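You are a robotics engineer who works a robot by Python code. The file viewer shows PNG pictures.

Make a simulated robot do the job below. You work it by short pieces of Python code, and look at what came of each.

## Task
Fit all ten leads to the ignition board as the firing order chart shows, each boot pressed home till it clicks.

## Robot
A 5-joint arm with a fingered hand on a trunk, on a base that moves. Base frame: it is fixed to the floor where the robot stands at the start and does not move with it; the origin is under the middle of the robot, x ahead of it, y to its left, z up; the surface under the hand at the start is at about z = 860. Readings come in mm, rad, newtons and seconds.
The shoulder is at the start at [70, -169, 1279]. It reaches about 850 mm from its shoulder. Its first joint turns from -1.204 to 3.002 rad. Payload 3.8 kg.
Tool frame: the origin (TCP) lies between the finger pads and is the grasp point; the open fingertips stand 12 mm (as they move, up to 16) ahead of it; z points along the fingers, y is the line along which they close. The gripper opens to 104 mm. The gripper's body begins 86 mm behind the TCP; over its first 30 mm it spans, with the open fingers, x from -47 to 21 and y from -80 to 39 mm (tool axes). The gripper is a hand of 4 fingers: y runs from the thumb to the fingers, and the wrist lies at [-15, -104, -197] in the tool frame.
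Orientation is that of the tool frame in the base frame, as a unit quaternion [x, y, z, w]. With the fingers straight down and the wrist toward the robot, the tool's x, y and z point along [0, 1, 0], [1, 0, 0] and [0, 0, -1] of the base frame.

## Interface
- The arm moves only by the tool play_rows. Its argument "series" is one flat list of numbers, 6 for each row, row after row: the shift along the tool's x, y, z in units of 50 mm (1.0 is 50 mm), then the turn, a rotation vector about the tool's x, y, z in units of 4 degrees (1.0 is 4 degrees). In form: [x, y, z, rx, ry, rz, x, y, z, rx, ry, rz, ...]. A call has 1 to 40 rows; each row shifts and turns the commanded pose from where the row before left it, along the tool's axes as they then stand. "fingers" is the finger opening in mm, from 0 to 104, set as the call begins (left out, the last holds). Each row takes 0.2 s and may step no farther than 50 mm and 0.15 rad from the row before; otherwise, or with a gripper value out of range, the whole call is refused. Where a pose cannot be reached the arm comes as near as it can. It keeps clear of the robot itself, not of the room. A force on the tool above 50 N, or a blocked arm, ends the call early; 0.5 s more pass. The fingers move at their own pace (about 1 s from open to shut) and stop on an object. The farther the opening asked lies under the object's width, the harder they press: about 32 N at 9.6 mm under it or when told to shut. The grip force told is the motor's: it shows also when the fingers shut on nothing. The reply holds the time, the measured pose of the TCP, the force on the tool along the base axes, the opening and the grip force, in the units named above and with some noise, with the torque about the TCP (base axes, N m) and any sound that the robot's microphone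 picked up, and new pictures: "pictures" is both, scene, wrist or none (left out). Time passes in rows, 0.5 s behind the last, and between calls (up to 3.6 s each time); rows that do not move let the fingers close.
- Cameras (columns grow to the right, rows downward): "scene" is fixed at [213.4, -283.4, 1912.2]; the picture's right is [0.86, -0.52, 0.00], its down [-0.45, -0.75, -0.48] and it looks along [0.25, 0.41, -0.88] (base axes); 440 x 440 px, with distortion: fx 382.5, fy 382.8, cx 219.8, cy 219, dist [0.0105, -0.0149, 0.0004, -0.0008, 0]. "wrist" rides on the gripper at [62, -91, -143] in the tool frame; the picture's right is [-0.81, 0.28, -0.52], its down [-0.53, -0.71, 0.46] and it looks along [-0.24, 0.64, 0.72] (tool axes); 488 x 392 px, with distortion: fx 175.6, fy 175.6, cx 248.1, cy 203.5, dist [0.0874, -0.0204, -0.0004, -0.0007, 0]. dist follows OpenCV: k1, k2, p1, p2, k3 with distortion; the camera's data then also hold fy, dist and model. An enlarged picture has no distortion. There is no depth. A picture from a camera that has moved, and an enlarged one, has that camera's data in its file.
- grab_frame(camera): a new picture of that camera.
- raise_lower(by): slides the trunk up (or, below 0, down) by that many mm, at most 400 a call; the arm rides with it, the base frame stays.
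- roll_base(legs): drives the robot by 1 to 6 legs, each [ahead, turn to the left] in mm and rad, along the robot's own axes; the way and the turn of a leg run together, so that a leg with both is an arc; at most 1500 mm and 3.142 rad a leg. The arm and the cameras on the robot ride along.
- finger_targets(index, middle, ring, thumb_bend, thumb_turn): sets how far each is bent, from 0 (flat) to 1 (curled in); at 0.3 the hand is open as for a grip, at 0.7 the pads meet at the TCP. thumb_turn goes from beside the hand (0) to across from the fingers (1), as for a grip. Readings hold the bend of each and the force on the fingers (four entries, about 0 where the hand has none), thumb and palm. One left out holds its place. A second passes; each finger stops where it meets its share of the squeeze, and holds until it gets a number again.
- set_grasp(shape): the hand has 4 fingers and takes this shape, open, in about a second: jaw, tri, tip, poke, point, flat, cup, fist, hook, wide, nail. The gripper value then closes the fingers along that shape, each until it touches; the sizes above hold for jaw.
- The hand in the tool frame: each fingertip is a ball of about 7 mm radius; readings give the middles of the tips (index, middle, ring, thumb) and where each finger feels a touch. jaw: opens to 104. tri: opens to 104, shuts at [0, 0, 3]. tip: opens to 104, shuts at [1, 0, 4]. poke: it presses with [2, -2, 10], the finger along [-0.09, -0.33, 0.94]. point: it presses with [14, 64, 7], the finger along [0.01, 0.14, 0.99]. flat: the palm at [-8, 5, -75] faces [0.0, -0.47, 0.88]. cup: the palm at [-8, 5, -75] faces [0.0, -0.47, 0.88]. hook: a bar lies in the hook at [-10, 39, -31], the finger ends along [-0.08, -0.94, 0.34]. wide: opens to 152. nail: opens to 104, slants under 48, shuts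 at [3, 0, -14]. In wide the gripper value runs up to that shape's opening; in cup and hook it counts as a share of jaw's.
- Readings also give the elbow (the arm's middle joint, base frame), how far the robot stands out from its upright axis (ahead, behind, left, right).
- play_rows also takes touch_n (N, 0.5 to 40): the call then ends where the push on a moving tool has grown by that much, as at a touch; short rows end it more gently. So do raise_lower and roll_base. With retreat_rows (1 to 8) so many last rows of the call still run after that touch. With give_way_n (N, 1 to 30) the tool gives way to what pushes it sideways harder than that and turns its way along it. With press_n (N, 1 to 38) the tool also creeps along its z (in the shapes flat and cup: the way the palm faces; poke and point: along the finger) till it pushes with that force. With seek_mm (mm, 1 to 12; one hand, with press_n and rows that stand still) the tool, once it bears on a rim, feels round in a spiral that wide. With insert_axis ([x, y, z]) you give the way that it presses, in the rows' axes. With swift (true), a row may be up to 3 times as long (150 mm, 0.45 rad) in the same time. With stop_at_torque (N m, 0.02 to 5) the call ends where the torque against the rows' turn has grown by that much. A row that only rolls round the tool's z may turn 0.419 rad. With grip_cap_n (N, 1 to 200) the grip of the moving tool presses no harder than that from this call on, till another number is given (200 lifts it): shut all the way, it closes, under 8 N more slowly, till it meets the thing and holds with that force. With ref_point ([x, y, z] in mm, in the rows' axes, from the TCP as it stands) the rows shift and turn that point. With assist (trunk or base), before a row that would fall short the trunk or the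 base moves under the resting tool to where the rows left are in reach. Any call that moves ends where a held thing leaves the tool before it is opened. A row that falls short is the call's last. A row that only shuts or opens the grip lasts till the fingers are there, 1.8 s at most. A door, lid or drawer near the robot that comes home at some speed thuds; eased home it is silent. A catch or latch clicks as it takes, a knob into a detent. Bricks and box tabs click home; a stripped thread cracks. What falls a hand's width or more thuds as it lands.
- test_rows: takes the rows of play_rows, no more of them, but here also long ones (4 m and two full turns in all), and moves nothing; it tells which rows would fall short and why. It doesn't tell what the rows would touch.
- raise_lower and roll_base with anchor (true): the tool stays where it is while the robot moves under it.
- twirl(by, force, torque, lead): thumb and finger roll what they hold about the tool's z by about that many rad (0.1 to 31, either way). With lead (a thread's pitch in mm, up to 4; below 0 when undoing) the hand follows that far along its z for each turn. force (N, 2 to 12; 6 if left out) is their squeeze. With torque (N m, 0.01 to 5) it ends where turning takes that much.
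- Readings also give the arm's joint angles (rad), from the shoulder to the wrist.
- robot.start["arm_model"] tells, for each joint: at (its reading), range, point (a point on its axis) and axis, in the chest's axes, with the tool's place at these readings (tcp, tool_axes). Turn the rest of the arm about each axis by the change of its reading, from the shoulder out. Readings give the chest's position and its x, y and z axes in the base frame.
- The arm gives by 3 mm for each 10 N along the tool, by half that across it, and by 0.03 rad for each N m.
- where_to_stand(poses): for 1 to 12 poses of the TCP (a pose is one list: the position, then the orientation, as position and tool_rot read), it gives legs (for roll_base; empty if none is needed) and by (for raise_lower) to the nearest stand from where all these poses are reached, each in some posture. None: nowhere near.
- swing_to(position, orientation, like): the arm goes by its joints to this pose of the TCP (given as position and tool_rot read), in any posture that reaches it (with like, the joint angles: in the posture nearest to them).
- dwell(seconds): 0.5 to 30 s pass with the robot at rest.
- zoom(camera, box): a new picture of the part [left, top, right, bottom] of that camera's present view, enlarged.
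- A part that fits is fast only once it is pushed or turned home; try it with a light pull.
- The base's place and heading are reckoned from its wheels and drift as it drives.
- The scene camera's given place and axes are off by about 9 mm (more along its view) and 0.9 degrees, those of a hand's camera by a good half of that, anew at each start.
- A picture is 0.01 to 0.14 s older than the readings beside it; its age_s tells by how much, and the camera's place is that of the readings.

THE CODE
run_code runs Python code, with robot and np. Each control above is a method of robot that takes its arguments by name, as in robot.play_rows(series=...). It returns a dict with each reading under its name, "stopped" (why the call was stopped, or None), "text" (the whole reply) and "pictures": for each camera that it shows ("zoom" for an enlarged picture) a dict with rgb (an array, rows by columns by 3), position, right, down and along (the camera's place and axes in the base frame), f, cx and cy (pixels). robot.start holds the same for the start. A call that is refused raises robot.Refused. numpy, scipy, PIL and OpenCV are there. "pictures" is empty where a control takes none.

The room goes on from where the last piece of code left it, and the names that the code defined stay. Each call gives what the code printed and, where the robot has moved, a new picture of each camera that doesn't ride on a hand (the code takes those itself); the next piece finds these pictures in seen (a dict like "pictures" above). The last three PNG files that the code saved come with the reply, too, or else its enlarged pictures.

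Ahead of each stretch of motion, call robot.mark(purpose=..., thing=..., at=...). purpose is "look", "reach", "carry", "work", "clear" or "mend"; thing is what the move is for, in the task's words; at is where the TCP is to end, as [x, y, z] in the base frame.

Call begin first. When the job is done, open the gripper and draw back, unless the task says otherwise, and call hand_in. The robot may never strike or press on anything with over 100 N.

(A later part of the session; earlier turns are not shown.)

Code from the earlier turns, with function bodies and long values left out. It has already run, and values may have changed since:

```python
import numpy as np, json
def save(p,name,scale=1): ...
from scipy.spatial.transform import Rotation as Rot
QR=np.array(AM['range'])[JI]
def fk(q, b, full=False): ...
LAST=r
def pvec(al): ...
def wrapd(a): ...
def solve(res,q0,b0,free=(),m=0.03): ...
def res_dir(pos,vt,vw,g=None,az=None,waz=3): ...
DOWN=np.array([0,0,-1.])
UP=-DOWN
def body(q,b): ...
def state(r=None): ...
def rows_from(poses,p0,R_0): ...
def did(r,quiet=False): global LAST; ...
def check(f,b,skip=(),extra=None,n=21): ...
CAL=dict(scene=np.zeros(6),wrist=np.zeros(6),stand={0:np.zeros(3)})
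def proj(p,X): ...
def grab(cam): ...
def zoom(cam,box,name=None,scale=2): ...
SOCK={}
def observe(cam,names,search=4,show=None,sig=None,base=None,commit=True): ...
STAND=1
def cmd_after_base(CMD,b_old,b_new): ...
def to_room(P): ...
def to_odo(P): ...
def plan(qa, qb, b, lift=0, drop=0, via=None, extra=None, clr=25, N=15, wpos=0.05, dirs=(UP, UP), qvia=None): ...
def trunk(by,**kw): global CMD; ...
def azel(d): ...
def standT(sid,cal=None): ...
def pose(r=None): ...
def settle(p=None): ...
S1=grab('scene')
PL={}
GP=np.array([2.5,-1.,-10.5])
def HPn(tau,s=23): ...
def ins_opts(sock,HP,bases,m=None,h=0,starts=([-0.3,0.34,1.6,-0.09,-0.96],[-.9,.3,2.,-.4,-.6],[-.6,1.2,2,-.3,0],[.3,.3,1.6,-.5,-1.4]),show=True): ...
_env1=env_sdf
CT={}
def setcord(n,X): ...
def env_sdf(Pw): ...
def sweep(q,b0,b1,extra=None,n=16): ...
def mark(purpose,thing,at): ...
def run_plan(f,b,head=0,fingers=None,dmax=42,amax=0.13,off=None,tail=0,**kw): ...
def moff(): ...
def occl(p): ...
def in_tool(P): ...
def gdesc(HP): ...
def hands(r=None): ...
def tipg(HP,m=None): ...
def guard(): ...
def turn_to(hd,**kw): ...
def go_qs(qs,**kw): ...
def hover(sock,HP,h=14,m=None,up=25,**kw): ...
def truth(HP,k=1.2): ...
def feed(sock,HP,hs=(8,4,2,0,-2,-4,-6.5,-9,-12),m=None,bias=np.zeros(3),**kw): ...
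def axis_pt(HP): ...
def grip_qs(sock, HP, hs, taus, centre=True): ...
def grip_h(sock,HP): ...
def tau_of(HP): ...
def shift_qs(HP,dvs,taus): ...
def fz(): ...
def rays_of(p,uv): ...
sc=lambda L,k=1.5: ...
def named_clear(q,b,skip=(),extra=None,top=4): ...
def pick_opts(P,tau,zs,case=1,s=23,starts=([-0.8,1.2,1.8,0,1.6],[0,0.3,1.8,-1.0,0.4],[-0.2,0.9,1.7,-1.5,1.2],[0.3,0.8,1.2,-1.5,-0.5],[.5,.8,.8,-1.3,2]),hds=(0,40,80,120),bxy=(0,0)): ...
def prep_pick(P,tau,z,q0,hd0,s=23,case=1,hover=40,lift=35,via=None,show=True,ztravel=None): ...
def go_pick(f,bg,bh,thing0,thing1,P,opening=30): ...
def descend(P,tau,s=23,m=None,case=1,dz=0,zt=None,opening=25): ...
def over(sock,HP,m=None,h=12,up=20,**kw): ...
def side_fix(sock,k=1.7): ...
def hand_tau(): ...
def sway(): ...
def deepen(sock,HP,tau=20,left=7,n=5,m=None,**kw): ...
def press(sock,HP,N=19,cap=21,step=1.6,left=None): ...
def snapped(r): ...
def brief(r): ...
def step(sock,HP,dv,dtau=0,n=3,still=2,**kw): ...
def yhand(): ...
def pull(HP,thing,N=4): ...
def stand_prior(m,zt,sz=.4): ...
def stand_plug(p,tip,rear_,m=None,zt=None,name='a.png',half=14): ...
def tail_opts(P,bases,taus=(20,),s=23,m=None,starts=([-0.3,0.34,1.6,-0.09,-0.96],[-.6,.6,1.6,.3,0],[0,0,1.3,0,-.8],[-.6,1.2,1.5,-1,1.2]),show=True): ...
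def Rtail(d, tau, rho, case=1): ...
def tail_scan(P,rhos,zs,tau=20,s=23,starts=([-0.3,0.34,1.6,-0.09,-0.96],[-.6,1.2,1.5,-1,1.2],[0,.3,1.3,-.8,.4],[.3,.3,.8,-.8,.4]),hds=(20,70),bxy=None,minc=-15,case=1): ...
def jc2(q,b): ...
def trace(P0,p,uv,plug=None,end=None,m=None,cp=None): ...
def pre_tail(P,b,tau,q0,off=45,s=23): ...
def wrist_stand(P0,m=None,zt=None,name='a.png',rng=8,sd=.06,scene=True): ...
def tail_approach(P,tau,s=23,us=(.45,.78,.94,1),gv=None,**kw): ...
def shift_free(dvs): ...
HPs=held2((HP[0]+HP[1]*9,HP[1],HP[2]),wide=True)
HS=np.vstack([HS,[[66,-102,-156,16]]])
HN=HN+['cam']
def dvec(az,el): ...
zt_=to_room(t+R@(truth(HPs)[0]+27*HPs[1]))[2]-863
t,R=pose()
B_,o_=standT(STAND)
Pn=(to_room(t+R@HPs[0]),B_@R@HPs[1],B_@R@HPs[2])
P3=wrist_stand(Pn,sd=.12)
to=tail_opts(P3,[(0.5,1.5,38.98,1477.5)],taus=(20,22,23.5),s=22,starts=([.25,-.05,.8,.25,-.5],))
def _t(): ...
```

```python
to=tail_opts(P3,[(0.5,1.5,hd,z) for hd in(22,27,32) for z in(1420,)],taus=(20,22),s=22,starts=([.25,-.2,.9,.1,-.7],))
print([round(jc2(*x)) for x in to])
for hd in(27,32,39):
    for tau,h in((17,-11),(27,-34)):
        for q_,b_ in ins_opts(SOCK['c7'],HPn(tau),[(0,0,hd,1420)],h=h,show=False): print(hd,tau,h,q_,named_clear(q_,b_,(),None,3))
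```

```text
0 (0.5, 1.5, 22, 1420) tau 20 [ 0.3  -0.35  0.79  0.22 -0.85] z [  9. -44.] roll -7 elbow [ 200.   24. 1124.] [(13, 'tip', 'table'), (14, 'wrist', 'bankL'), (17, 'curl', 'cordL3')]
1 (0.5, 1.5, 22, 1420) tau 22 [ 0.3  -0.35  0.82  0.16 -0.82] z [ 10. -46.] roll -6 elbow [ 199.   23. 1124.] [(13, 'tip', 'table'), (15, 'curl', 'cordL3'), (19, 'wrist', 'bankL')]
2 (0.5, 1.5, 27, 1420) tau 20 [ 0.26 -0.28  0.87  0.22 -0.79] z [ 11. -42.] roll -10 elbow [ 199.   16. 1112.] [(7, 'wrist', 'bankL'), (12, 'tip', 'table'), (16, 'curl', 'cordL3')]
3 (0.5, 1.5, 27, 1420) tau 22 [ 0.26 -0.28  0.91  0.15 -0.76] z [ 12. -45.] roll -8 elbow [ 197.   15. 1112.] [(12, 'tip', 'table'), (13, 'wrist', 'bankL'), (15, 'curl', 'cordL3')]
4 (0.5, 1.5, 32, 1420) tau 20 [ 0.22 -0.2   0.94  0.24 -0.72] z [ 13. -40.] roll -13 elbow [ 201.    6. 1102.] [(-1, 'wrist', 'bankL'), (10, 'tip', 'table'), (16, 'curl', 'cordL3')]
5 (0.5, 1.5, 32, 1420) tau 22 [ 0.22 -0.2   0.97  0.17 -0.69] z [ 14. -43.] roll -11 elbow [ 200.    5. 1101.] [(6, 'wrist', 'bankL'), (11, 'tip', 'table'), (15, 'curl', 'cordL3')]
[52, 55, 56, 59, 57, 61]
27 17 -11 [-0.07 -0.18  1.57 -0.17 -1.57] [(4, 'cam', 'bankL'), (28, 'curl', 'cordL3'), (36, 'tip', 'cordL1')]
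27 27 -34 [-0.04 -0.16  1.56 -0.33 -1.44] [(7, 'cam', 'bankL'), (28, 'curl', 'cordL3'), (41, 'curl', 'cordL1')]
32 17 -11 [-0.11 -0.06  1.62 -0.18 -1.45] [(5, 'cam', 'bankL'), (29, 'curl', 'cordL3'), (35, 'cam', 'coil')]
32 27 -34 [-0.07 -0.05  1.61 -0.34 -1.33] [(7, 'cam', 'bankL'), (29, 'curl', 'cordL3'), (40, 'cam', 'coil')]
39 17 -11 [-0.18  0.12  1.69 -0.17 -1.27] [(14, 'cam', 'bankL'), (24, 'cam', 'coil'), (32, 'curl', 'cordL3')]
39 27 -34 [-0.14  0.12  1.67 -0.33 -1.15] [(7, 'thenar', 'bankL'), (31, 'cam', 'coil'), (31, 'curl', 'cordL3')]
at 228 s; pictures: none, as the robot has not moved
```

```python
t,R=pose();CMD=pose();v_=-R[:,2]*40+[0,0,4]
mark('mend','blue lead 3, regrip of the free boot',t+v_)
r=go_qs(shift_free([v_*u for u in(.3,.7,1)]));t0,R0a=settle()
r=did(robot.raise_lower(by=float(1420-state()[1][3]),anchor=True));t1,R1=settle();CMD=pose();print(t1-t0,np.degrees(Rot.from_matrix(R1@R0a.T).as_rotvec()));print(r['text'][-250:])
```

```text
t230 pos[548.6 266.7 933.9] q[ 0.09 -0.06  1.18  0.02 -0.49] b(0.6 1.5 38.98 z1477.5) F[0.9, -0.5, 0.0] gap25.4 ff0.0  
   rows 3 err [ 0.89  0.68 -0.82] [ 0.08 -0.05 -0.2 ]
t232 pos[548.1 266.4 935.4] q[ 0.09 -0.06  1.19  0.02 -0.49] b(0.5 1.5 38.98 z1477.5) F[0.5, 0.2, 0.0] gap25.4 ff0.0  ['out of reach, approached as far as the arm can: row 1']
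[0.33 0.85 0.35] [ 0.   -0.01 -0.02]
1
trunk travel left (down, up): [-930.0, 10.0]
robot x, y, heading: [-0.7, -0.6, 0.679]
stands out: [620.0, 272.0, 309.0, 309.0]
chest position: [0.5, 1.5, 1477.5]
chest axes: [[0.7773, 0.6291, 0.0], [-0.6291, 0.7773, 0.0001], [0.0001, -0.0001, 1.0]]
at 232 s; pictures: scene
```

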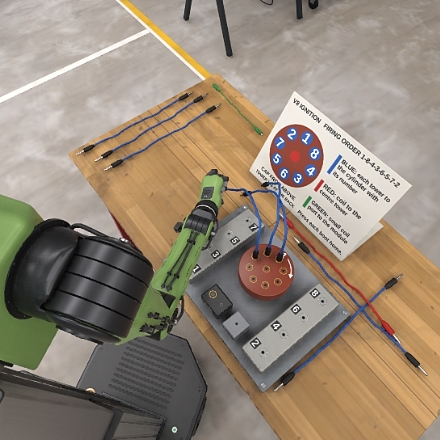

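```python
settle();CMD=pose();q,b=state();bn=b.copy();bn[2]=np.radians(26);bn[3]=1420;bu=bn.copy();bu[3]=b[3]
qg,qp=pre_tail(P3,bn,21,[.26,-.28,.9,.15,-.76],off=42,s=22)
f=plan(q,qp,b);print(check(f,b,n=9),sweep(qp,b,bu),sweep(qp,bu,bn))
r=run_plan(f,b,off=moff())
r=turn_to(25.85);r=trunk(1420-state()[1][3])
P2=wrist_stand(P3);print(gdesc(in_tool(P2)))
```

```text
grasp [ 0.26 -0.28  0.89  0.18 -0.77] 0.0 [(10, 'curl', 'cordL3'), (10, 'wrist', 'bankL'), (13, 'tip', 'table')] pre [ 0.11 -0.34  1.19  0.02 -0.85] 0.0 [(40, 'tip', 'cordL3'), (40, 'wrist', 'bankL')]
(((32.2, 'tip', 'cordL3'), np.float64(0.0)), np.float64(0.06)) ((61.0, 'tip', 'cordL3'), np.float64(1.0)) ((39.5, 'tip', 'cordL3'), np.float64(1.0))
t233 pos[515.2 317.5 951. ] q[ 0.1  -0.18  1.2   0.02 -0.65] b(0.6 1.6 38.98 z1477.5) F[-0.7, 0.0, 0.2] gap25.4 ff0.0  ["out of reach, approached as far as the arm can: row 3 (row 3: the arm would meet the robot's body; short by 35.0 mm and 0.035 rad)"]
   rows 5 err [ 51.82 -72.57 -27.48] [ 2.46 -0.45  3.41]
t234 pos[573.1 193.4 951.5] q[ 0.09 -0.18  1.2   0.02 -0.65] b(0.4 2.0 25.89 z1477.5) F[0.4, 0.1, 0.0] gap25.4 ff0.2  
t236 pos[576.4 183.3 937.2] q[ 0.05 -0.18  1.41 -0.15 -0.65] b(-2.4 1.0 25.93 z1420.0) F[4.0, 6.7, 24.8] gap27.8 ff0.0 | STOP: the force on the tool passed its limit at 53 N (the readings are from  ['stops so far: 1, the hardest at 53 N', 'stopped: the force on the tool passed its limit at 53 N (the readings are from after the stop); the commanded pose is now the measured one', 'the hand was carried 10.0 mm aside']
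face [553.05 307.32 882.88] az 121.2 el -45.2 fit 85/92 tip 4 0.11 moved [5.21 3.19 0.8 ]
s 116.8 axis-GP [ 5.2 57.3 10.9] mid 0.2 tau 17.8 dy -0.143
at 237 s; hardest force stop 53 N; pictures: scene, a.png
```

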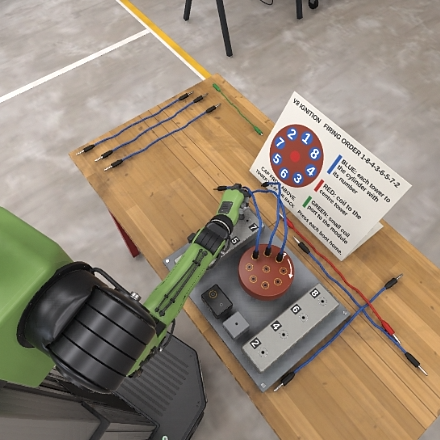

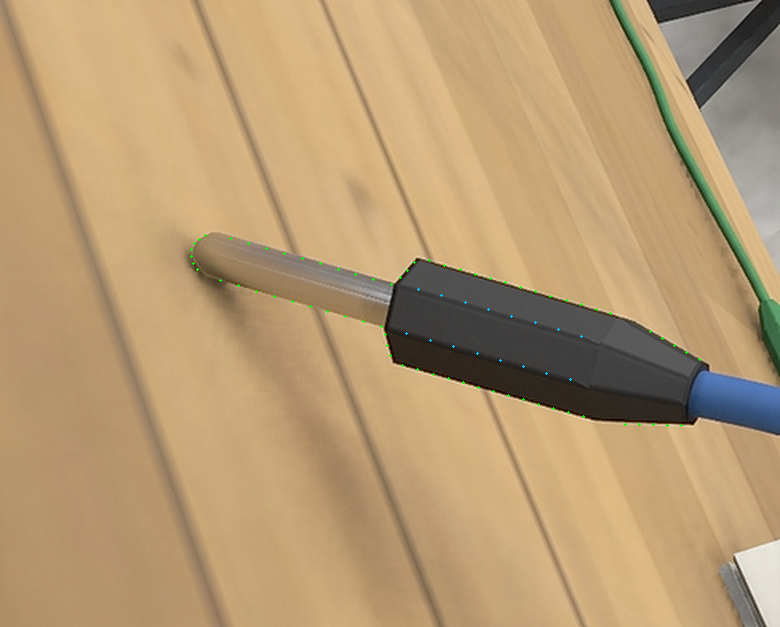

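```python
print(LAST['finger forces'],LAST.get('touch'),LAST['moment']);print(named_clear(*state()))
settle();CMD=pose();mark('mend','hand off the left bank',pose()[0]+[0,0,35])
r=trunk(38);settle();CMD=pose();print(named_clear(*state()));hands()
zoom('scene',(170,160,330,320),'a.png',2)
```

```text
[0.1, 0.1, 0.0, 0.1, 23.8, 0.0] [None, None, None, [3.5, -43.8, -12.7]] [-0.57, 0.73, -0.12]
[(-6, 'tip', 'cordL3'), (-4, 'tip', 'bankL'), (12, 'curl', 'cordL1'), (41, 'tip', 'plate')]
t240 pos[574.  187.  958.6] q[ 0.06 -0.18  1.34 -0.08 -0.65] b(0.4 1.0 25.93 z1457.6) F[0.2, -0.2, 0.4] gap25.5 ff0.2  ['stops so far: 1, the hardest at 53 N']
[(-7, 'curl', 'cordL3'), (15, 'curl', 'cordL1'), (18, 'tip', 'bankL'), (61, 'curl', 'cordL2')]
  tips [2.2, 18.7, -13.6] [2.8, -19.6, -14.8] ff [0.0, 0.0, 0.0, 0.0, 0.0, 0.1] touch None M [-0.03, -0.01, 0.02]
at 240 s; pictures: scene, a.png
```

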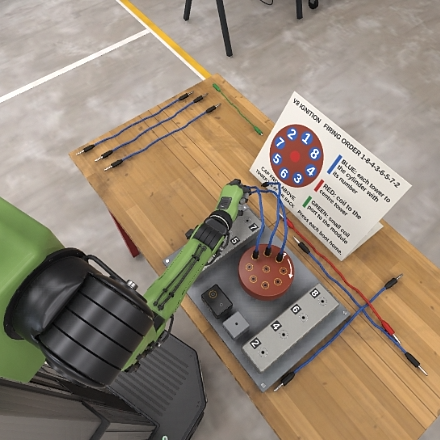

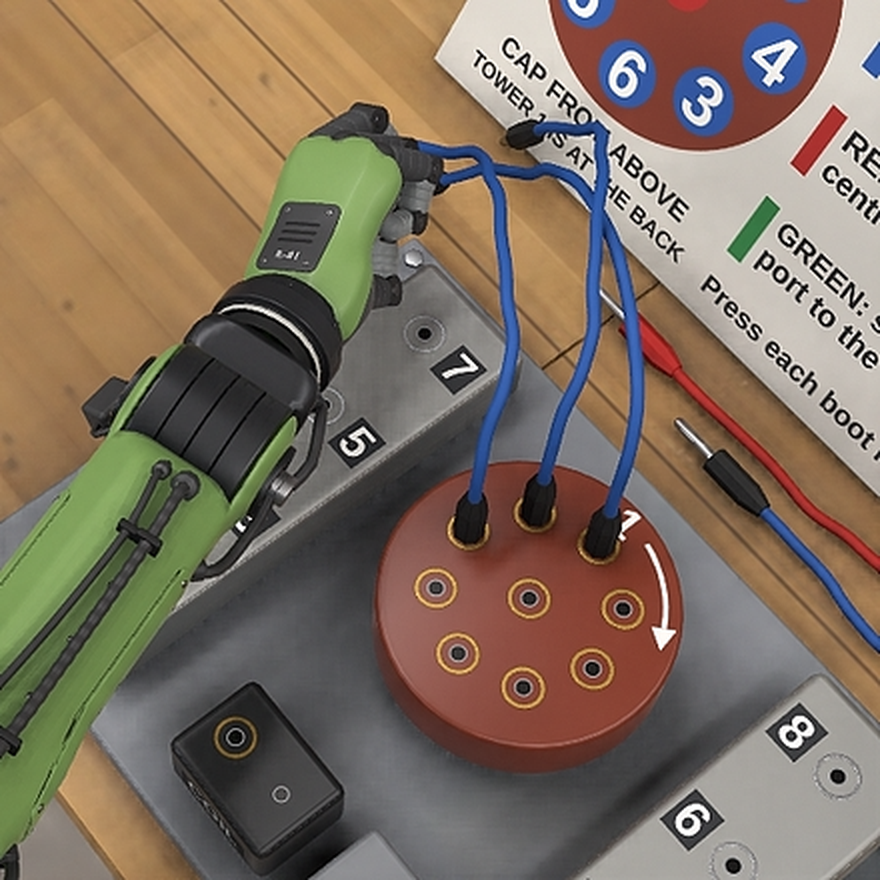

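```python
class Short(Exception): pass
def run_poses(PO,fingers=None,dry=False,**kw):
    global CMD
    rows=rows_from(PO,*CMD);ser=rows.ravel().tolist();tx=robot.test_rows(series=ser)['text']
    if dry: print(len(rows),tx.split('\n')[0][:300]);return 'every row is in reach' in tx
    if 'every row is in reach' not in tx: raise Short('dry run: '+tx[:400])
    if fingers is not None: kw['fingers']=fingers
    r=did(robot.play_rows(series=ser,**kw))
    t,R=pose();dr=np.degrees(Rot.from_matrix(PO[-1][1].T@R).as_rotvec())
    print('   rows',len(rows),'err',(t-PO[-1][0]).round(1),dr.round(1))
    bad='out of reach' in r['text']
    CMD=PO[-1] if (r['stopped'] is None and 'press_n' not in kw and not bad) else (t,R)
    if bad or(r['stopped'] is not None and 'touch_n' not in kw): raise Short('move ended early')
    return r
def trunk(by,**kw):
    global CMD
    q,b0=state();b1=b0.copy();b1[3]+=by;c=sweep(q,b0,b1,n=8)
    r=did(robot.raise_lower(by=float(by),**kw));CMD=cmd_after_base(CMD,b0,state()[1])
    if r['stopped'] is not None or 'out of reach' in r['text']: CMD=pose();raise Short('trunk ended early')
    return r
def drive(legs,**kw):
    global CMD,STAND
    b0=state()[1];r=did(robot.roll_base(legs=[[float(a),float(t)] for a,t in legs],**kw));CMD=cmd_after_base(CMD,b0,state()[1])
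    CAL['stand'][STAND+1]=CAL['stand'][STAND].copy();STAND+=1
    if r['stopped'] is not None: CMD=pose();raise Short('base ended early')
    return r
def hard_clear(q,b,extra=None,skip=()): return [c for c in named_clear(q,b,skip,extra,30) if not c[2].startswith('cord')][0]
def safe_turn(hd,extra=None,minc=8,**kw):
    q,b=state();b1=b.copy();b1[2]=b[2]+np.radians(wrapd(hd-np.degrees(b[2])));c=min(hard_clear(q,b+(b1-b)*s,extra) for s in np.linspace(0.04,1,25));print('turn',c,sweep(q,b,b1,extra,25)[0])
    if c[0]<minc: raise Short('turn not clear')
    return drive([[0,(b1[2]-b[2])*1.012]],**kw)
def safe_trunk(z,extra=None,minc=8,skip=(),**kw):
    q,b=state();b1=b.copy();b1[3]=z;c=min(hard_clear(q,b+(b1-b)*s,extra,skip) for s in np.linspace(0.1,1,10));print('trunk',c)
    if c[0]<minc and z<b[3]: raise Short('trunk not clear')
    return trunk(z-b[3],**kw)
QR_ARM=QR.copy();QR[1,0]=-0.15
o=observe('scene',['c7','c8','c6','t8','t6','tc','coil'],4,commit=False);print({n:(v[0]-SOCK[n])[:2].round(1).tolist() for n,v in o.items()})
for z in(1478,1400,1330):
    for hd in(70,80,90,100):
        for q_,b_ in ins_opts(SOCK['c7'],HPn(18),[(0,0,hd,z)],h=-30,starts=([-.36,.76,1.3,-1.5,.5],[-.7,.7,1.5,-1.85,1.27],[0,.4,1.5,-1.6,0],[.3,.3,1.5,-1.2,-.8]),show=False):
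            print(z,hd,q_,'zaz %.0f'%azel(fk(q_,b_)[1][:,2])[0],'sv %.0f'%jc2(q_,b_),named_clear(q_,b_,(),None,3))
```

```text
{'c7': [-0.0, 0.1], 'c8': [0.1, -0.0], 'c6': [-0.0, -0.1], 't8': [0.0, 0.2], 't6': [-0.1, 0.2], 'tc': [0.0, -0.1], 'coil': [-0.1, 0.1]}
1478 70 [-0.51  0.71  1.11  0.79 -0.75] zaz 44 sv 63 [(-37, 'cam', 'cap'), (-29, 'cuff', 'cordL3'), (-25, 'cuff', 'boott7')]
1478 80 [-0.55  0.75  0.81  1.16 -0.74] zaz 57 sv 58 [(-37, 'cam', 'cap'), (-27, 'cuff', 'cordL2'), (-25, 'cuff', 'boott2')]
1400 70 [-0.67  0.97  1.25  0.94 -0.64] zaz 61 sv 84 [(-37, 'cam', 'cap'), (-33, 'cuff', 'cordL1'), (-26, 'cuff', 'cordL2')]
1330 100 [-1.    1.13  2.   -1.98  1.24] zaz -50 sv 29 [(3, 'thenar', 'bankL'), (15, 'curl', 'cordL3'), (19, 'finger', 'cordL1')]
at 240 s; pictures: 561_zoom.png, 562_zoom.png, 563_zoom.png
```

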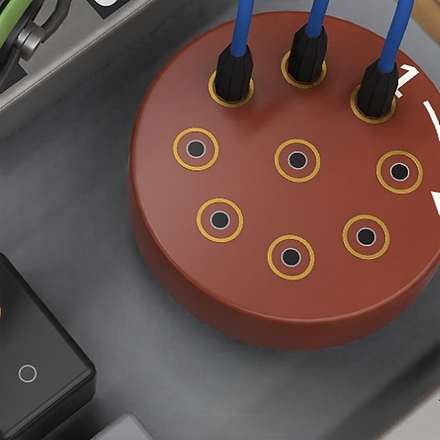

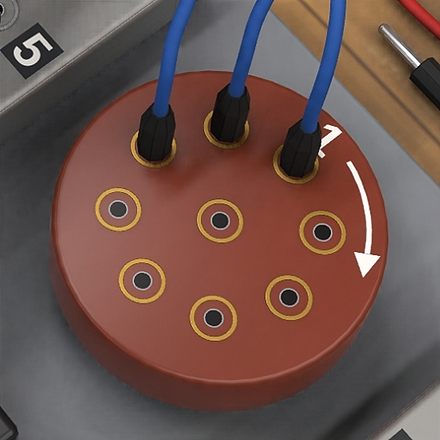

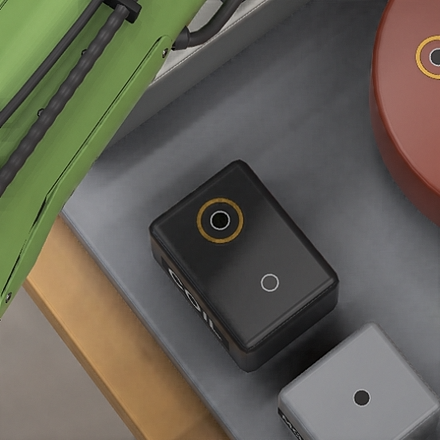

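```python
def both_scan(P,sock,bases,tau=20,s=22,q0=[.2,0,1.,.1,-.6],q1=[-.2,.2,1.6,-.1,-1.2],m=None,tin=(16,-11),tend=(21,-34),minc=4):
    F,d,u=P;out=[]
    for bb in bases:
        b=np.array([bb[0],bb[1],np.radians(bb[2]),bb[3]]);qg,_,e=solve(res_dir(to_odo(F-d*s),pvec(90-tau),d,g=GP),q0,b,m=.04)
        if e>1: continue
        cg=hard_clear(qg,b,None,('tip',));cs_=[]
        for ta,h in(tin,tend):
            H=HPn(ta);qi,_,e2=solve(res_dir(to_odo(sock)+[0,0,h],H[1],DOWN,g=tipg(H,m)),q1,b,m=.04);cs_.append(hard_clear(qi,b,None,('tip','thenar')) if e2<1 else(-99,'',''))
        if min(cg[0],min(cs_)[0])>=minc:
            out.append((qg,qi,b));print(len(out)-1,bb,'g',qg,'sv%.0f'%jc2(qg,b),cg,'| i',qi,'zaz %.0f'%azel(fk(qi,b)[1][:,2])[0],min(cs_))
    return out
bs=both_scan(P3,SOCK['c7'],[(x_,y_,hd,z) for x_,y_ in((0,0),(-8,60),(-15,120),(-23,180),(40,50),(60,75)) for hd in(26,32,38,44) for z in(1420,)])
```

```text
at 240 s; pictures: none, as the robot has not moved
```

```python
bs=both_scan(P3,SOCK['c7'],[(x_,y_,hd,z) for x_,y_ in((0,0),(-15,120),(-25,200),(-40,300)) for hd in(14,20,26,32,38) for z in(1420,)],minc=-12)
```

```text
0 (-15, 120, 32, 1420) g [ 0.03 -0.    1.29  0.   -0.51] sv72 (19, 'thumb', 'table') | i [-0.24  0.27  1.66 -0.14 -1.07] zaz -8 (-5, 'cam', 'bankL')
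1 (-15, 120, 38, 1420) g [-0.03  0.12  1.27  0.18 -0.4 ] sv67 (-5, 'fore', 'bankL') | i [-0.34  0.46  1.66 -0.04 -0.9 ] zaz 1 (14, 'cam', 'cap')
2 (-25, 200, 20, 1420) g [ 0.07 -0.09  1.36 -0.29 -0.59] sv82 (27, 'thumb', 'table') | i [-0.15  0.17  1.61 -0.18 -1.17] zaz -20 (-8, 'cam', 'bankL')
3 (-25, 200, 26, 1420) g [ 0.01  0.03  1.41 -0.22 -0.46] sv80 (24, 'thumb', 'table') | i [-0.23  0.33  1.63 -0.12 -1.  ] zaz -14 (-8, 'cam', 'bankL')
4 (-25, 200, 32, 1420) g [-0.07  0.16  1.41 -0.06 -0.34] sv74 (21, 'thumb', 'table') | i [-0.34  0.52  1.62  0.01 -0.84] zaz -5 (1, 'cam', 'bankL')
5 (-40, 300, 14, 1420) g [ 0.11 -0.01  1.41 -0.52 -0.52] sv91 (33, 'thumb', 'table') | i [-0.1   0.26  1.53 -0.16 -1.07] zaz -28 (-8, 'cam', 'bankL')
6 (-40, 300, 20, 1420) g [ 0.04  0.11  1.47 -0.48 -0.38] sv87 (32, 'thumb', 'table') | i [-0.2   0.43  1.55 -0.08 -0.9 ] zaz -21 (-8, 'cam', 'bankL')
7 (-40, 300, 26, 1420) g [-0.05  0.24  1.5  -0.38 -0.23] sv81 (29, 'thumb', 'table') | i [-0.32  0.61  1.52  0.08 -0.74] zaz -12 (-8, 'cam', 'bankL')
8 (-40, 300, 32, 1420) g [-0.17  0.39  1.43 -0.02 -0.1 ] sv69 (22, 'thumb', 'table') | i [-0.44  0.78  1.41  0.36 -0.62] zaz 2 (4, 'cam', 'cap')
at 240 s; pictures: none, as the robot has not moved
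```

```python
settle();CMD=pose();q,b=state();bn=b.copy();bn[2]=np.radians(35.3);bn[3]=1425;bu=bn.copy();bu[3]=b[3]
qg,qp=pre_tail(P3,bn,24,[.2,-.12,1.,.15,-.6],off=40,s=24.5)
for bb in(b,(b+bu)/2,bu,bn):
    t,R=fk(q,bb);print(to_room(t+R@GP).round(),named_clear(q,bb,(),None,3))
t,R=fk(qp,bn);print('pre',to_room(t+R@GP).round(),'plug',P3[0]-24.5*P3[1])
```

```text
grasp [ 0.2  -0.1   1.02  0.14 -0.56] 12.1 [(-2, 'curl', 'cordL3'), (6, 'fore', 'bankL'), (11, 'tip', 'table')] pre [ 0.08 -0.1   1.29 -0.03 -0.53] 29.9 [(13, 'curl', 'cordL3'), (27, 'tip', 'plate')]
[561. 197. 963.] [(-7, 'curl', 'cordL3'), (15, 'curl', 'cordL1'), (18, 'tip', 'bankL')]
[543. 242. 963.] [(28, 'curl', 'cordL3'), (40, 'tip', 'bankL'), (50, 'curl', 'cordL1')]
[522. 285. 963.] [(54, 'tip', 'cordL3'), (77, 'tip', 'plate'), (78, 'cam', 'bankL')]
[522. 285. 931.] [(42, 'tip', 'cordL3'), (47, 'tip', 'table'), (49, 'fore', 'bankL')]
pre [548. 259. 922.] plug [554.94 287.7  898.81]
at 240 s; pictures: none, as the robot has not moved
```

```python
def q_ok(qn):
    q,b=state();t0,R0_=fk(q,b);PO=[]
    for s in np.linspace(0,1,9)[1:]:
        t,R=fk(q+(np.array(qn)-q)*s,b);PO.append((t-t0+CMD[0],R@R0_.T@CMD[1]))
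    return robot.test_rows(series=rows_from(PO,*CMD).ravel().tolist())['text'].split('\n')[0]
for q1,q3 in((.1,1.25),(.22,1.),(.35,.8),(0,1.6),(-.2,1.7)):
    print(q1,q3,[(q2,'every' in q_ok([q1,q2,q3,0,-.6])) for q2 in(-.1,-.15,-.18,-.21,-.25,-.3)])
QR[1,0]=-0.22
for hd in(35,36.5,38):
    bn[2]=np.radians(hd);qg,qp=pre_tail(P3,bn,24,[.2,-.12,1.,.15,-.6],off=30,s=24.5)
```

```text
0.1 1.25 [(-0.1, True), (-0.15, True), (-0.18, True), (-0.21, False), (-0.25, False), (-0.3, False)]
0.22 1.0 [(-0.1, True), (-0.15, True), (-0.18, False), (-0.21, False), (-0.25, False), (-0.3, False)]
0.35 0.8 [(-0.1, True), (-0.15, True), (-0.18, False), (-0.21, False), (-0.25, False), (-0.3, False)]
0 1.6 [(-0.1, True), (-0.15, True), (-0.18, True), (-0.21, False), (-0.25, False), (-0.3, False)]
-0.2 1.7 [(-0.1, True), (-0.15, True), (-0.18, True), (-0.21, False), (-0.25, False), (-0.3, False)]
grasp [ 0.19 -0.13  1.02  0.15 -0.59] 0.0 [(7, 'fore', 'bankL'), (8, 'curl', 'cordL3'), (13, 'tip', 'table')] pre [ 0.09 -0.16  1.23  0.05 -0.63] 0.0 [(28, 'fore', 'bankL'), (28, 'tip', 'cordL3')]
grasp [ 0.18 -0.1   1.04  0.17 -0.57] 0.0 [(4, 'fore', 'bankL'), (8, 'curl', 'cordL3'), (13, 'tip', 'table')] pre [ 0.08 -0.13  1.23  0.07 -0.6 ] 0.0 [(24, 'fore', 'bankL'), (28, 'tip', 'cordL3')]
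grasp [ 0.17 -0.07  1.04  0.19 -0.55] 0.0 [(1, 'fore', 'bankL'), (8, 'curl', 'cordL3'), (12, 'tip', 'table')] pre [ 0.07 -0.1   1.24  0.09 -0.58] 0.0 [(21, 'fore', 'bankL'), (28, 'tip', 'cordL3')]
at 240 s; pictures: scene
```

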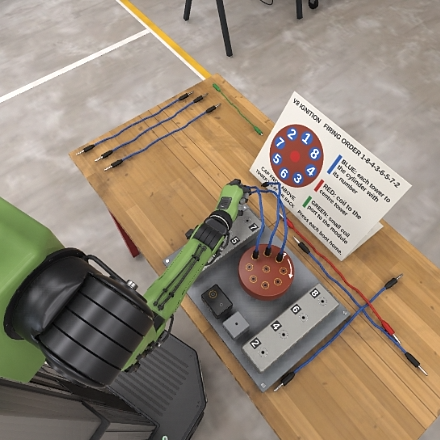

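```python
QR[1,0]=-0.20
mark('mend','blue lead 3, regrip of the free boot',fk(qg,bn)[0])
r=safe_turn(34.8);r=safe_trunk(1428,touch_n=6)
settle();CMD=pose();P2=wrist_stand(P3,sd=.12);print(gdesc(in_tool(P2)))
Ps=stand_plug(S1,proj(S1,P2[0]+27*P2[1])[0],proj(S1,P2[0]-40*P2[1])[0],name='b.png')
```

```text
turn (18, 'tip', 'bankL') (-6.6, 'curl', 'cordL3')
t242 pos[537.6 275.4 960. ] q[ 0.06 -0.18  1.34 -0.08 -0.65] b(0.9 0.2 35.05 z1458.3) F[0.0, -0.6, -0.1] gap25.4 ff0.1  ['stops so far: 1, the hardest at 53 N']
trunk (49, 'tip', 'table')
t244 pos[538.3 275.  928.1] q[ 0.06 -0.18  1.33 -0.08 -0.65] b(1.0 0.2 35.01 z1429.4) F[0.2, 0.1, -0.3] gap25.4 ff0.1  ['stops so far: 1, the hardest at 53 N']
face [540.9  301.82 881.79] az 110.4 el -44.9 fit 32/76 tip 2 0.11 moved [-6.94 -2.31 -0.3 ]
s 47.2 axis-GP [-16.   -7.7  30.5] mid -1.0 tau 28.1 dy 0.032
face [539.38 300.98 883.85] az 105.4 el -50.6 fit 25/72 0.13
at 244 s; pictures: scene, a.png, b.png
```

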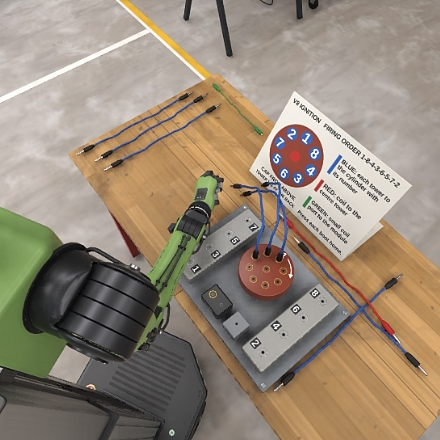

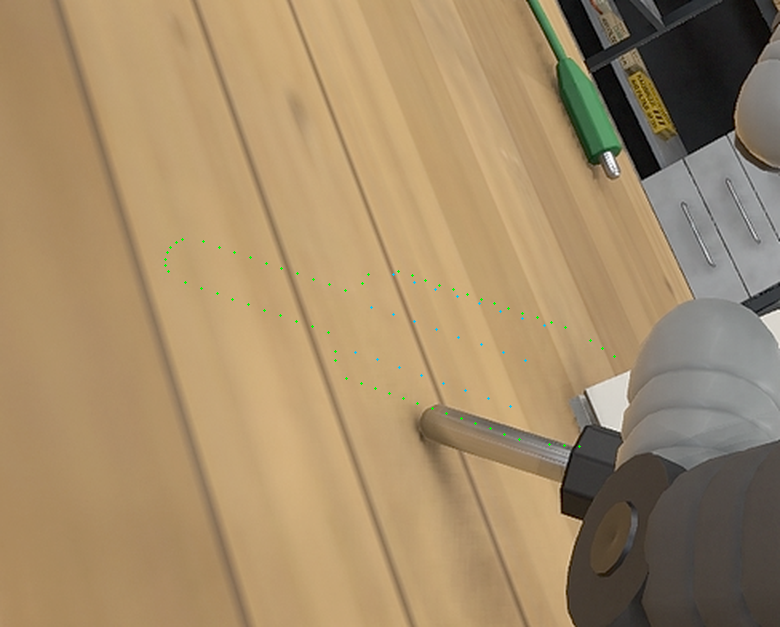

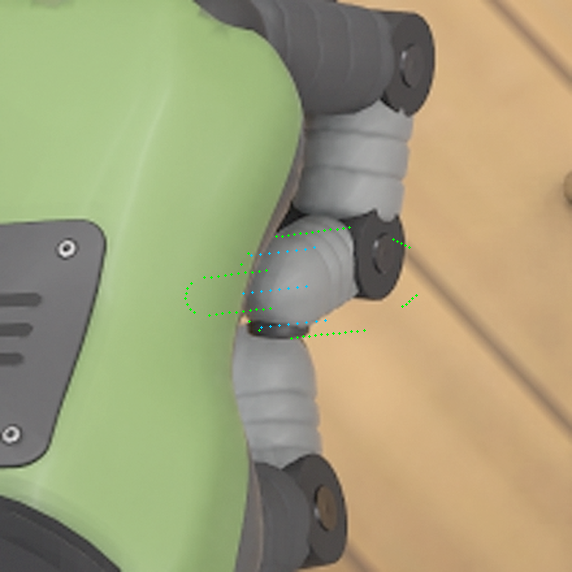

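```python
pz=zoom('scene',(215,165,295,245),'c.png',2)
```

```text
at 244 s; pictures: c.png
```

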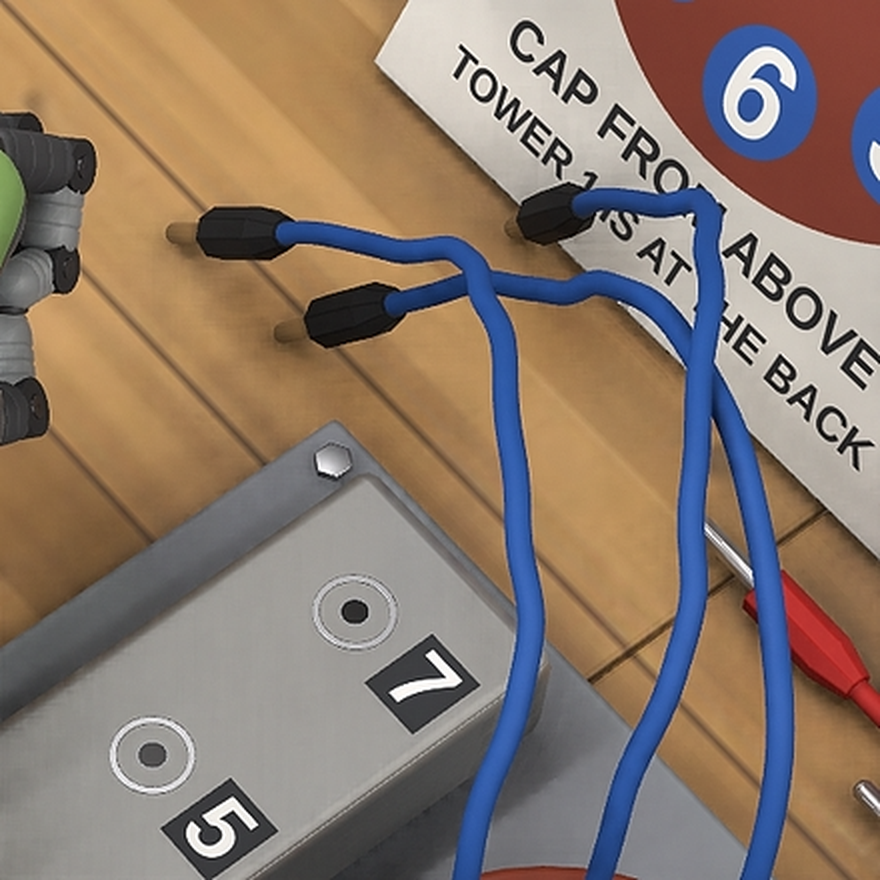

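```python
PL['L3t']=stand_plug(pz,sc([177,233],2),sc([288,234],2))
PL['L1t']=stand_plug(pz,sc([285,331],2),sc([395,300],2),name='b.png')
PL['L2t']=stand_plug(pz,sc([514,227],2),sc([582,204],2),name='d.png')
X3,T3=trace(SOCK['t7']+[0,0,40],pz,sc([(466,875),(475,800),(505,735),(528,640),(518,500),(505,350),(485,285),(455,248),(390,248),(288,234)],2),plug=PL['L3t']);setcord('L3',X3[:-3])
print(X3[::2].round().astype(int).tolist())
PLUGS={}
def env_sdf(Pw):
    o=_env1(Pw)
    for n,T in CT.items(): o['cord'+n]=T.query(Pw)[0]-3.3
    for n,(F,d,u) in PLUGS.items():
        s=np.clip((Pw-F)@d,-36,27);o['plug'+n]=np.linalg.norm(Pw-F-s[:,None]*d,axis=1)-np.where(s>4,3,7.5)
    return o
PLUGS['L1']=PL['L1t'];PLUGS['L2']=PL['L2t']
to=tail_opts(PL['L3t'],[(0.5,1,hd,z) for hd in(35,40) for z in(1429,1380)],taus=(24,),s=24.5,starts=([.25,-.1,.9,.1,-.7],))
for q_,b_ in to: print(named_clear(q_,b_,(),None,6))
```

```text
face [601.41 286.85 882.78] az 101.5 el -47.7 fit 77/80 0.11
face [611.3  243.47 885.22] az 107.3 el -55.4 fit 82/93 0.09
face [684.04 240.53 886.55] az 83.0 el -60.6 fit 65/90 0.13
top 1054 rms 1.5
[[503, 27, 987], [517, 40, 1027], [541, 68, 1050], [566, 104, 1053], [587, 140, 1038], [601, 174, 1012], [607, 203, 980], [609, 232, 946], [607, 260, 912], [601, 287, 883]]
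0 (0.5, 1, 35, 1429) tau 24 [ 0.36 -0.07  0.65  0.51 -0.67] z [ 13. -32.] roll 21 elbow [ 262.    6. 1122.] [(-22, 'fore', 'bankL'), (2, 'cam', 'table'), (4, 'cam', 'plate')]
1 (0.5, 1, 35, 1380) tau 24 [ 0.24 -0.08  1.04  0.24 -0.69] z [ 12. -33.] roll 22 elbow [ 228.  -13. 1058.] [(-21, 'fore', 'bankL'), (3, 'cam', 'table'), (5, 'cam', 'plate')]
2 (0.5, 1, 40, 1429) tau 24 [ 0.31  0.01  0.69  0.56 -0.62] z [ 16. -29.] roll 17 elbow [ 268.   -2. 1115.] [(-32, 'fore', 'bankL'), (-6, 'cam', 'plate'), (-6, 'cam', 'table')]
3 (0.5, 1, 40, 1380) tau 24 [ 0.19  0.02  1.06  0.31 -0.62] z [ 16. -29.] roll 17 elbow [ 239.  -27. 1053.] [(-32, 'fore', 'bankL'), (-6, 'cam', 'plate'), (-6, 'cam', 'table')]
[(-22, 'fore', 'bankL'), (2, 'cam', 'table'), (4, 'cam', 'plate'), (8, 'tip', 'cordL1'), (10, 'curl', 'cordL3'), (15, 'tip', 'plugL1')]
[(-21, 'fore', 'bankL'), (3, 'cam', 'table'), (5, 'cam', 'plate'), (9, 'tip', 'cordL1'), (10, 'curl', 'cordL3'), (16, 'tip', 'plugL1')]
[(-32, 'fore', 'bankL'), (-6, 'cam', 'plate'), (-6, 'cam', 'table'), (6, 'tip', 'cordL1'), (9, 'curl', 'cordL3'), (13, 'tip', 'plugL1')]
[(-32, 'fore', 'bankL'), (-6, 'cam', 'plate'), (-6, 'cam', 'table'), (6, 'tip', 'cordL1'), (9, 'curl', 'cordL3'), (13, 'tip', 'plugL1')]
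at 244 s; pictures: a.png, b.png, d.png
```

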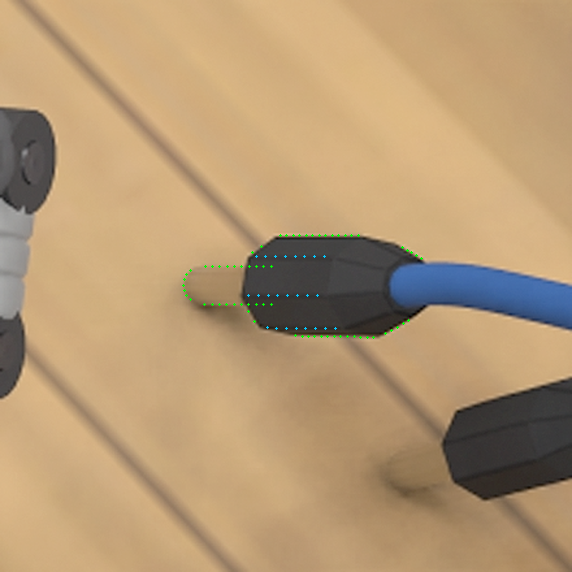

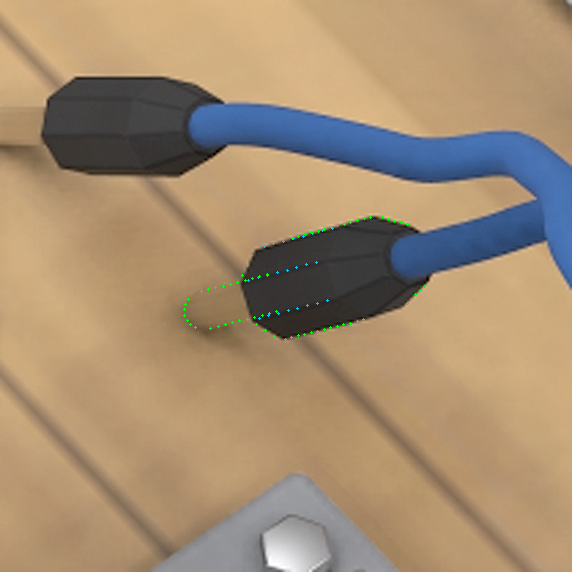

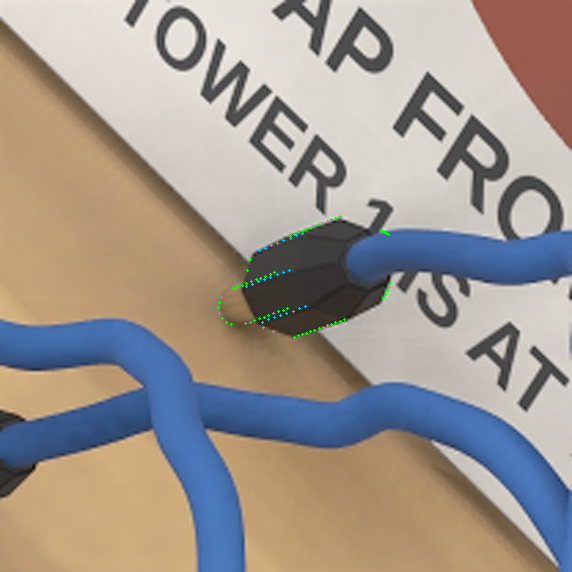

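```python
bs=both_scan(PL['L3t'],SOCK['c7'],[(x_,y_,hd,z) for x_,y_ in((-20,160),(-30,230),(-40,300)) for hd in(14,20,26,32) for z in(1428,)],tau=21,s=23,tin=(17,-8),tend=(27,-34),minc=3)
for qg,qi,b_ in bs: print(named_clear(qg,b_,(),None,4))
```

```text
0 (-20, 160, 20, 1428) g [ 0.22 -0.09  1.01  0.12 -0.67] sv64 (20, 'wrist', 'bankL') | i [-0.1   0.07  1.61 -0.31 -1.2 ] zaz -21 (7, 'cam', 'bankL')
1 (-20, 160, 26, 1428) g [ 0.16  0.02  1.05  0.19 -0.57] sv62 (7, 'wrist', 'bankL') | i [-0.18  0.22  1.66 -0.29 -1.04] zaz -17 (7, 'cam', 'bankL')
2 (-30, 230, 14, 1428) g [ 0.22 -0.08  1.07 -0.04 -0.65] sv71 (25, 'thumb', 'table') | i [-0.06  0.1   1.57 -0.31 -1.17] zaz -28 (7, 'cam', 'bankL')
3 (-30, 230, 20, 1428) g [ 0.16  0.03  1.13  0.01 -0.54] sv70 (23, 'thumb', 'table') | i [-0.14  0.24  1.62 -0.28 -1.01] zaz -24 (7, 'cam', 'bankL')
4 (-30, 230, 26, 1428) g [ 0.1   0.15  1.14  0.13 -0.44] sv66 (17, 'fore', 'bankL') | i [-0.24  0.41  1.64 -0.21 -0.85] zaz -18 (7, 'cam', 'bankL')
5 (-40, 300, 14, 1428) g [ 0.2   0.04  1.14 -0.15 -0.53] sv77 (28, 'curl', 'plugL1') | i [-0.08  0.26  1.55 -0.28 -1.  ] zaz -31 (7, 'cam', 'bankL')
6 (-40, 300, 20, 1428) g [ 0.13  0.15  1.19 -0.08 -0.41] sv73 (26, 'thumb', 'table') | i [-0.18  0.42  1.57 -0.22 -0.83] zaz -26 (7, 'cam', 'bankL')
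7 (-40, 300, 26, 1428) g [ 0.05  0.28  1.17  0.1  -0.29] sv66 (22, 'thumb', 'table') | i [-0.3   0.59  1.56 -0.08 -0.66] zaz -17 (7, 'cam', 'bankL')
[(5, 'tip', 'cordL1'), (6, 'curl', 'cordL3'), (14, 'tip', 'plugL1'), (17, 'tip', 'table')]
[(4, 'tip', 'cordL1'), (6, 'curl', 'cordL3'), (7, 'wrist', 'bankL'), (12, 'tip', 'plugL1')]
[(6, 'curl', 'cordL3'), (8, 'tip', 'cordL1'), (17, 'tip', 'plugL1'), (20, 'tip', 'table')]
[(6, 'curl', 'cordL3'), (7, 'tip', 'cordL1'), (16, 'tip', 'plugL1'), (18, 'tip', 'table')]
[(5, 'tip', 'cordL1'), (6, 'curl', 'cordL3'), (14, 'tip', 'plugL1'), (16, 'tip', 'table')]
[(6, 'curl', 'cordL3'), (10, 'tip', 'cordL1'), (19, 'tip', 'plugL1'), (22, 'tip', 'table')]
[(6, 'curl', 'cordL3'), (8, 'tip', 'cordL1'), (17, 'tip', 'plugL1'), (20, 'tip', 'table')]
[(6, 'curl', 'cordL3'), (6, 'tip', 'cordL1'), (15, 'tip', 'plugL1'), (17, 'tip', 'table')]
at 244 s; pictures: none, as the robot has not moved
```

```python
def move_base(xy,hd,extra=None,minc=20,back=False,go=True,**kw):
    q,b=state();dv=np.array(xy)-b[:2];L=np.linalg.norm(dv);h1=np.arctan2(dv[1],dv[0])+(np.pi if back else 0);a1=np.radians(wrapd(np.degrees(h1-b[2])));a2=np.radians(wrapd(hd-np.degrees(h1)))
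    b1=b.copy();b1[2]+=a1;b2=b1.copy();b2[:2]=xy;b3=b2.copy();b3[2]+=a2
    cs_=[min(hard_clear(q,u+(v-u)*s,extra) for s in np.linspace(0,1,30)) for u,v in((b,b1),(b1,b2),(b2,b3))];print(np.degrees([a1,a2]).round(),round(L),cs_,[sweep(q,u,v,extra,30)[0] for u,v in((b,b1),(b1,b2),(b2,b3))])
    if min(cs_)[0]<minc: raise Short('base path not clear')
    if go: return drive([[0,a1],[-L if back else L,0],[0,a2]],**kw)
mark('mend','stand for the free boot of blue lead 3',[556,376,928])
r=move_base((-30,230),22);settle();CMD=pose()
w=grab('wrist');save(w,'w.png',1.6)
```

```text
[ 63. -76.] 232 [(51, 'tip', 'table'), (192, 'wrist', 'table'), (51, 'tip', 'table')] [(50.8, 'tip', 'table'), (191.7, 'wrist', 'table'), (50.8, 'tip', 'table')]
t252 pos[557.2 373.  928.5] q[ 0.06 -0.18  1.33 -0.08 -0.65] b(-27.9 230.9 21.52 z1429.3) F[-0.1, 0.2, -0.9] gap25.4 ff0.0  ['stops so far: 1, the hardest at 53 N']
at 252 s; pictures: scene, w.png
```

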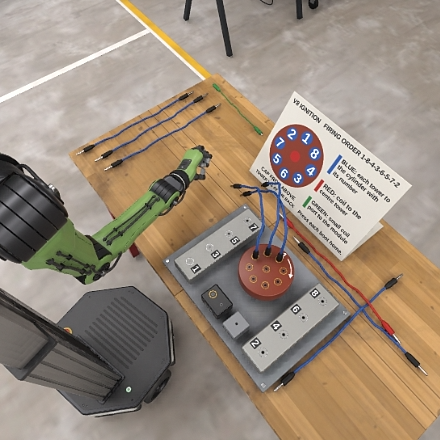

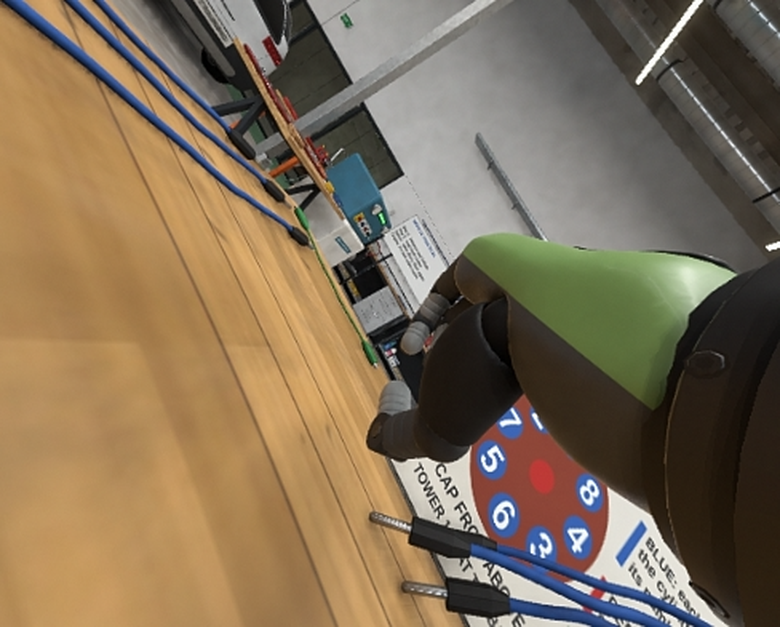

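```python
def restand(dv):
    s=np.r_[CAL['stand'][STAND],0][:4].copy();s[:2]+=dv[:2];CAL['stand'][STAND]=s
Pa=wrist_stand(PL['L3t']);Pb=wrist_stand(PL['L1t'],name='b.png')
```

```text
face [601.27 289.53 883.95] az 101.4 el -47.9 fit 80/86 tip 3 0.08 moved [-0.14  2.68  1.18]
face [613.6  245.37 885.49] az 107.2 el -55.5 fit 95/98 tip 3 0.08 moved [2.3  1.91 0.26]
at 252 s; pictures: a.png, b.png
```

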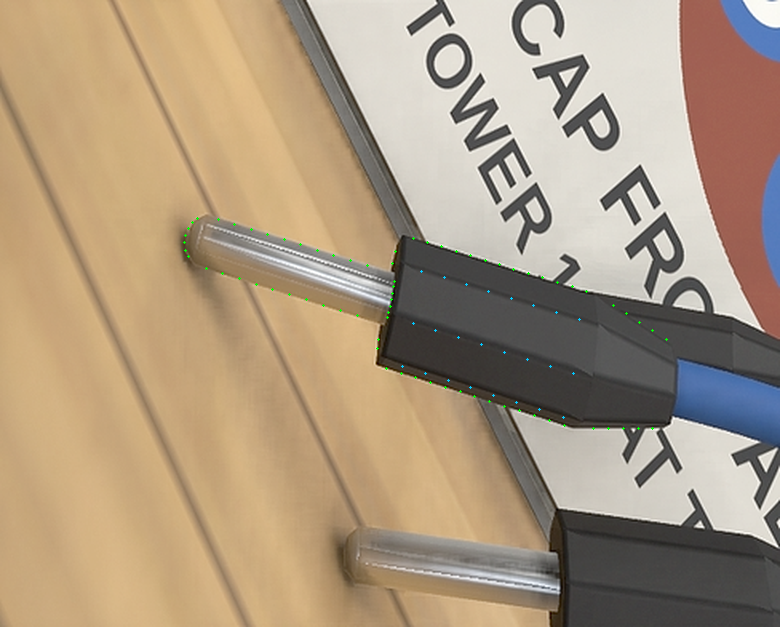

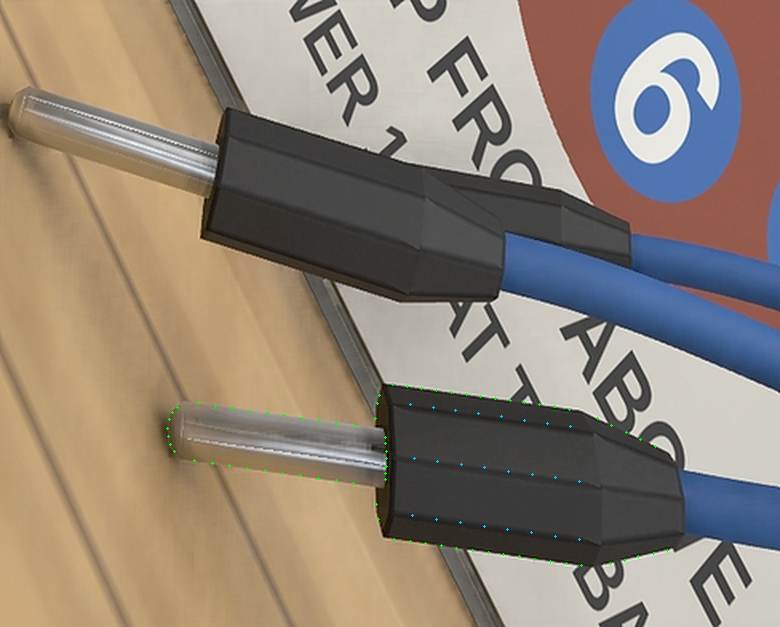

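```python
restand(np.array([-1.,-2.3]));P2=(Pa[0]+[-1,-2.3,0],Pa[1],Pa[2]);q,b=state()
qg,qp=pre_tail(P2,b,20,[.14,.07,1.13,.05,-.5],off=26,s=23)
f=plan(q,qp,b,drop=15,dirs=(UP,-fk(qp,b)[1][:,2]),clr=15);print(check(f,b,n=15))
mark('reach','blue lead 3, free boot',fk(qg,b)[0])
r=run_plan(f,b,off=moff(),dmax=30,fingers=26)
P2=wrist_stand(P2);print(gdesc(in_tool(P2)))
r=tail_approach(P2,20,touch_n=5)
P3=wrist_stand(P2,rng=3);print(gdesc(in_tool(P3)))
```

```text
grasp [ 0.14  0.05  1.11  0.1  -0.54] 0.0 [(7, 'tip', 'cordL1'), (8, 'curl', 'cordL3'), (16, 'tip', 'plugL1')] pre [ 0.06  0.04  1.27  0.03 -0.56] 0.0 [(25, 'tip', 'cordL3'), (27, 'tip', 'cordL1')]
(((24.9, 'tip', 'cordL3'), np.float64(1.0)), np.float64(0.02))
t254 pos[599.4 268.  912.8] q[ 0.07  0.04  1.26  0.03 -0.56] b(-27.5 231.0 21.58 z1429.4) F[-0.3, 0.1, 0.2] gap25.2 ff0.1  ['stops so far: 1, the hardest at 53 N']
   rows 6 err [-0.   2.2 -1. ] [-0.2 -0.1 -0.1]
face [601.06 288.7  885.08] az 101.8 el -47.9 fit 70/76 tip 4 0.08 moved [0.79 1.47 1.12]
s 31.4 axis-GP [-8.5 -0.6 23.6] mid -0.5 tau 19.7 dy -0.004
res 0.0 [(6, 'curl', 'cordL3'), (6, 'tip', 'cordL1'), (15, 'tip', 'plugL1')]
t255 pos[620.4 265.4 894.6] q[ 0.15  0.05  1.1   0.1  -0.54] b(-28.1 230.5 21.58 z1429.4) F[-0.3, 0.7, -0.1] gap25.2 ff0.0  ['stops so far: 1, the hardest at 53 N']
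   rows 4 err [ 0.1  2.7 -0.8] [-0.2  0.   0. ]
dead reckoning s 21.3 axis-GP [ 0.8  0.7 -2.1] mid -0.5 tau 20.1 dy -0.003
face [600.09 287.72 883.69] az 102.9 el -47.8 fit 69/72 tip 4 0.11 moved [-0.98 -0.98 -1.38]
s 21.9 axis-GP [ 0.6 -1.  -1.8] mid -0.5 tau 19.5 dy -0.011
at 255 s; pictures: scene, a.png
```

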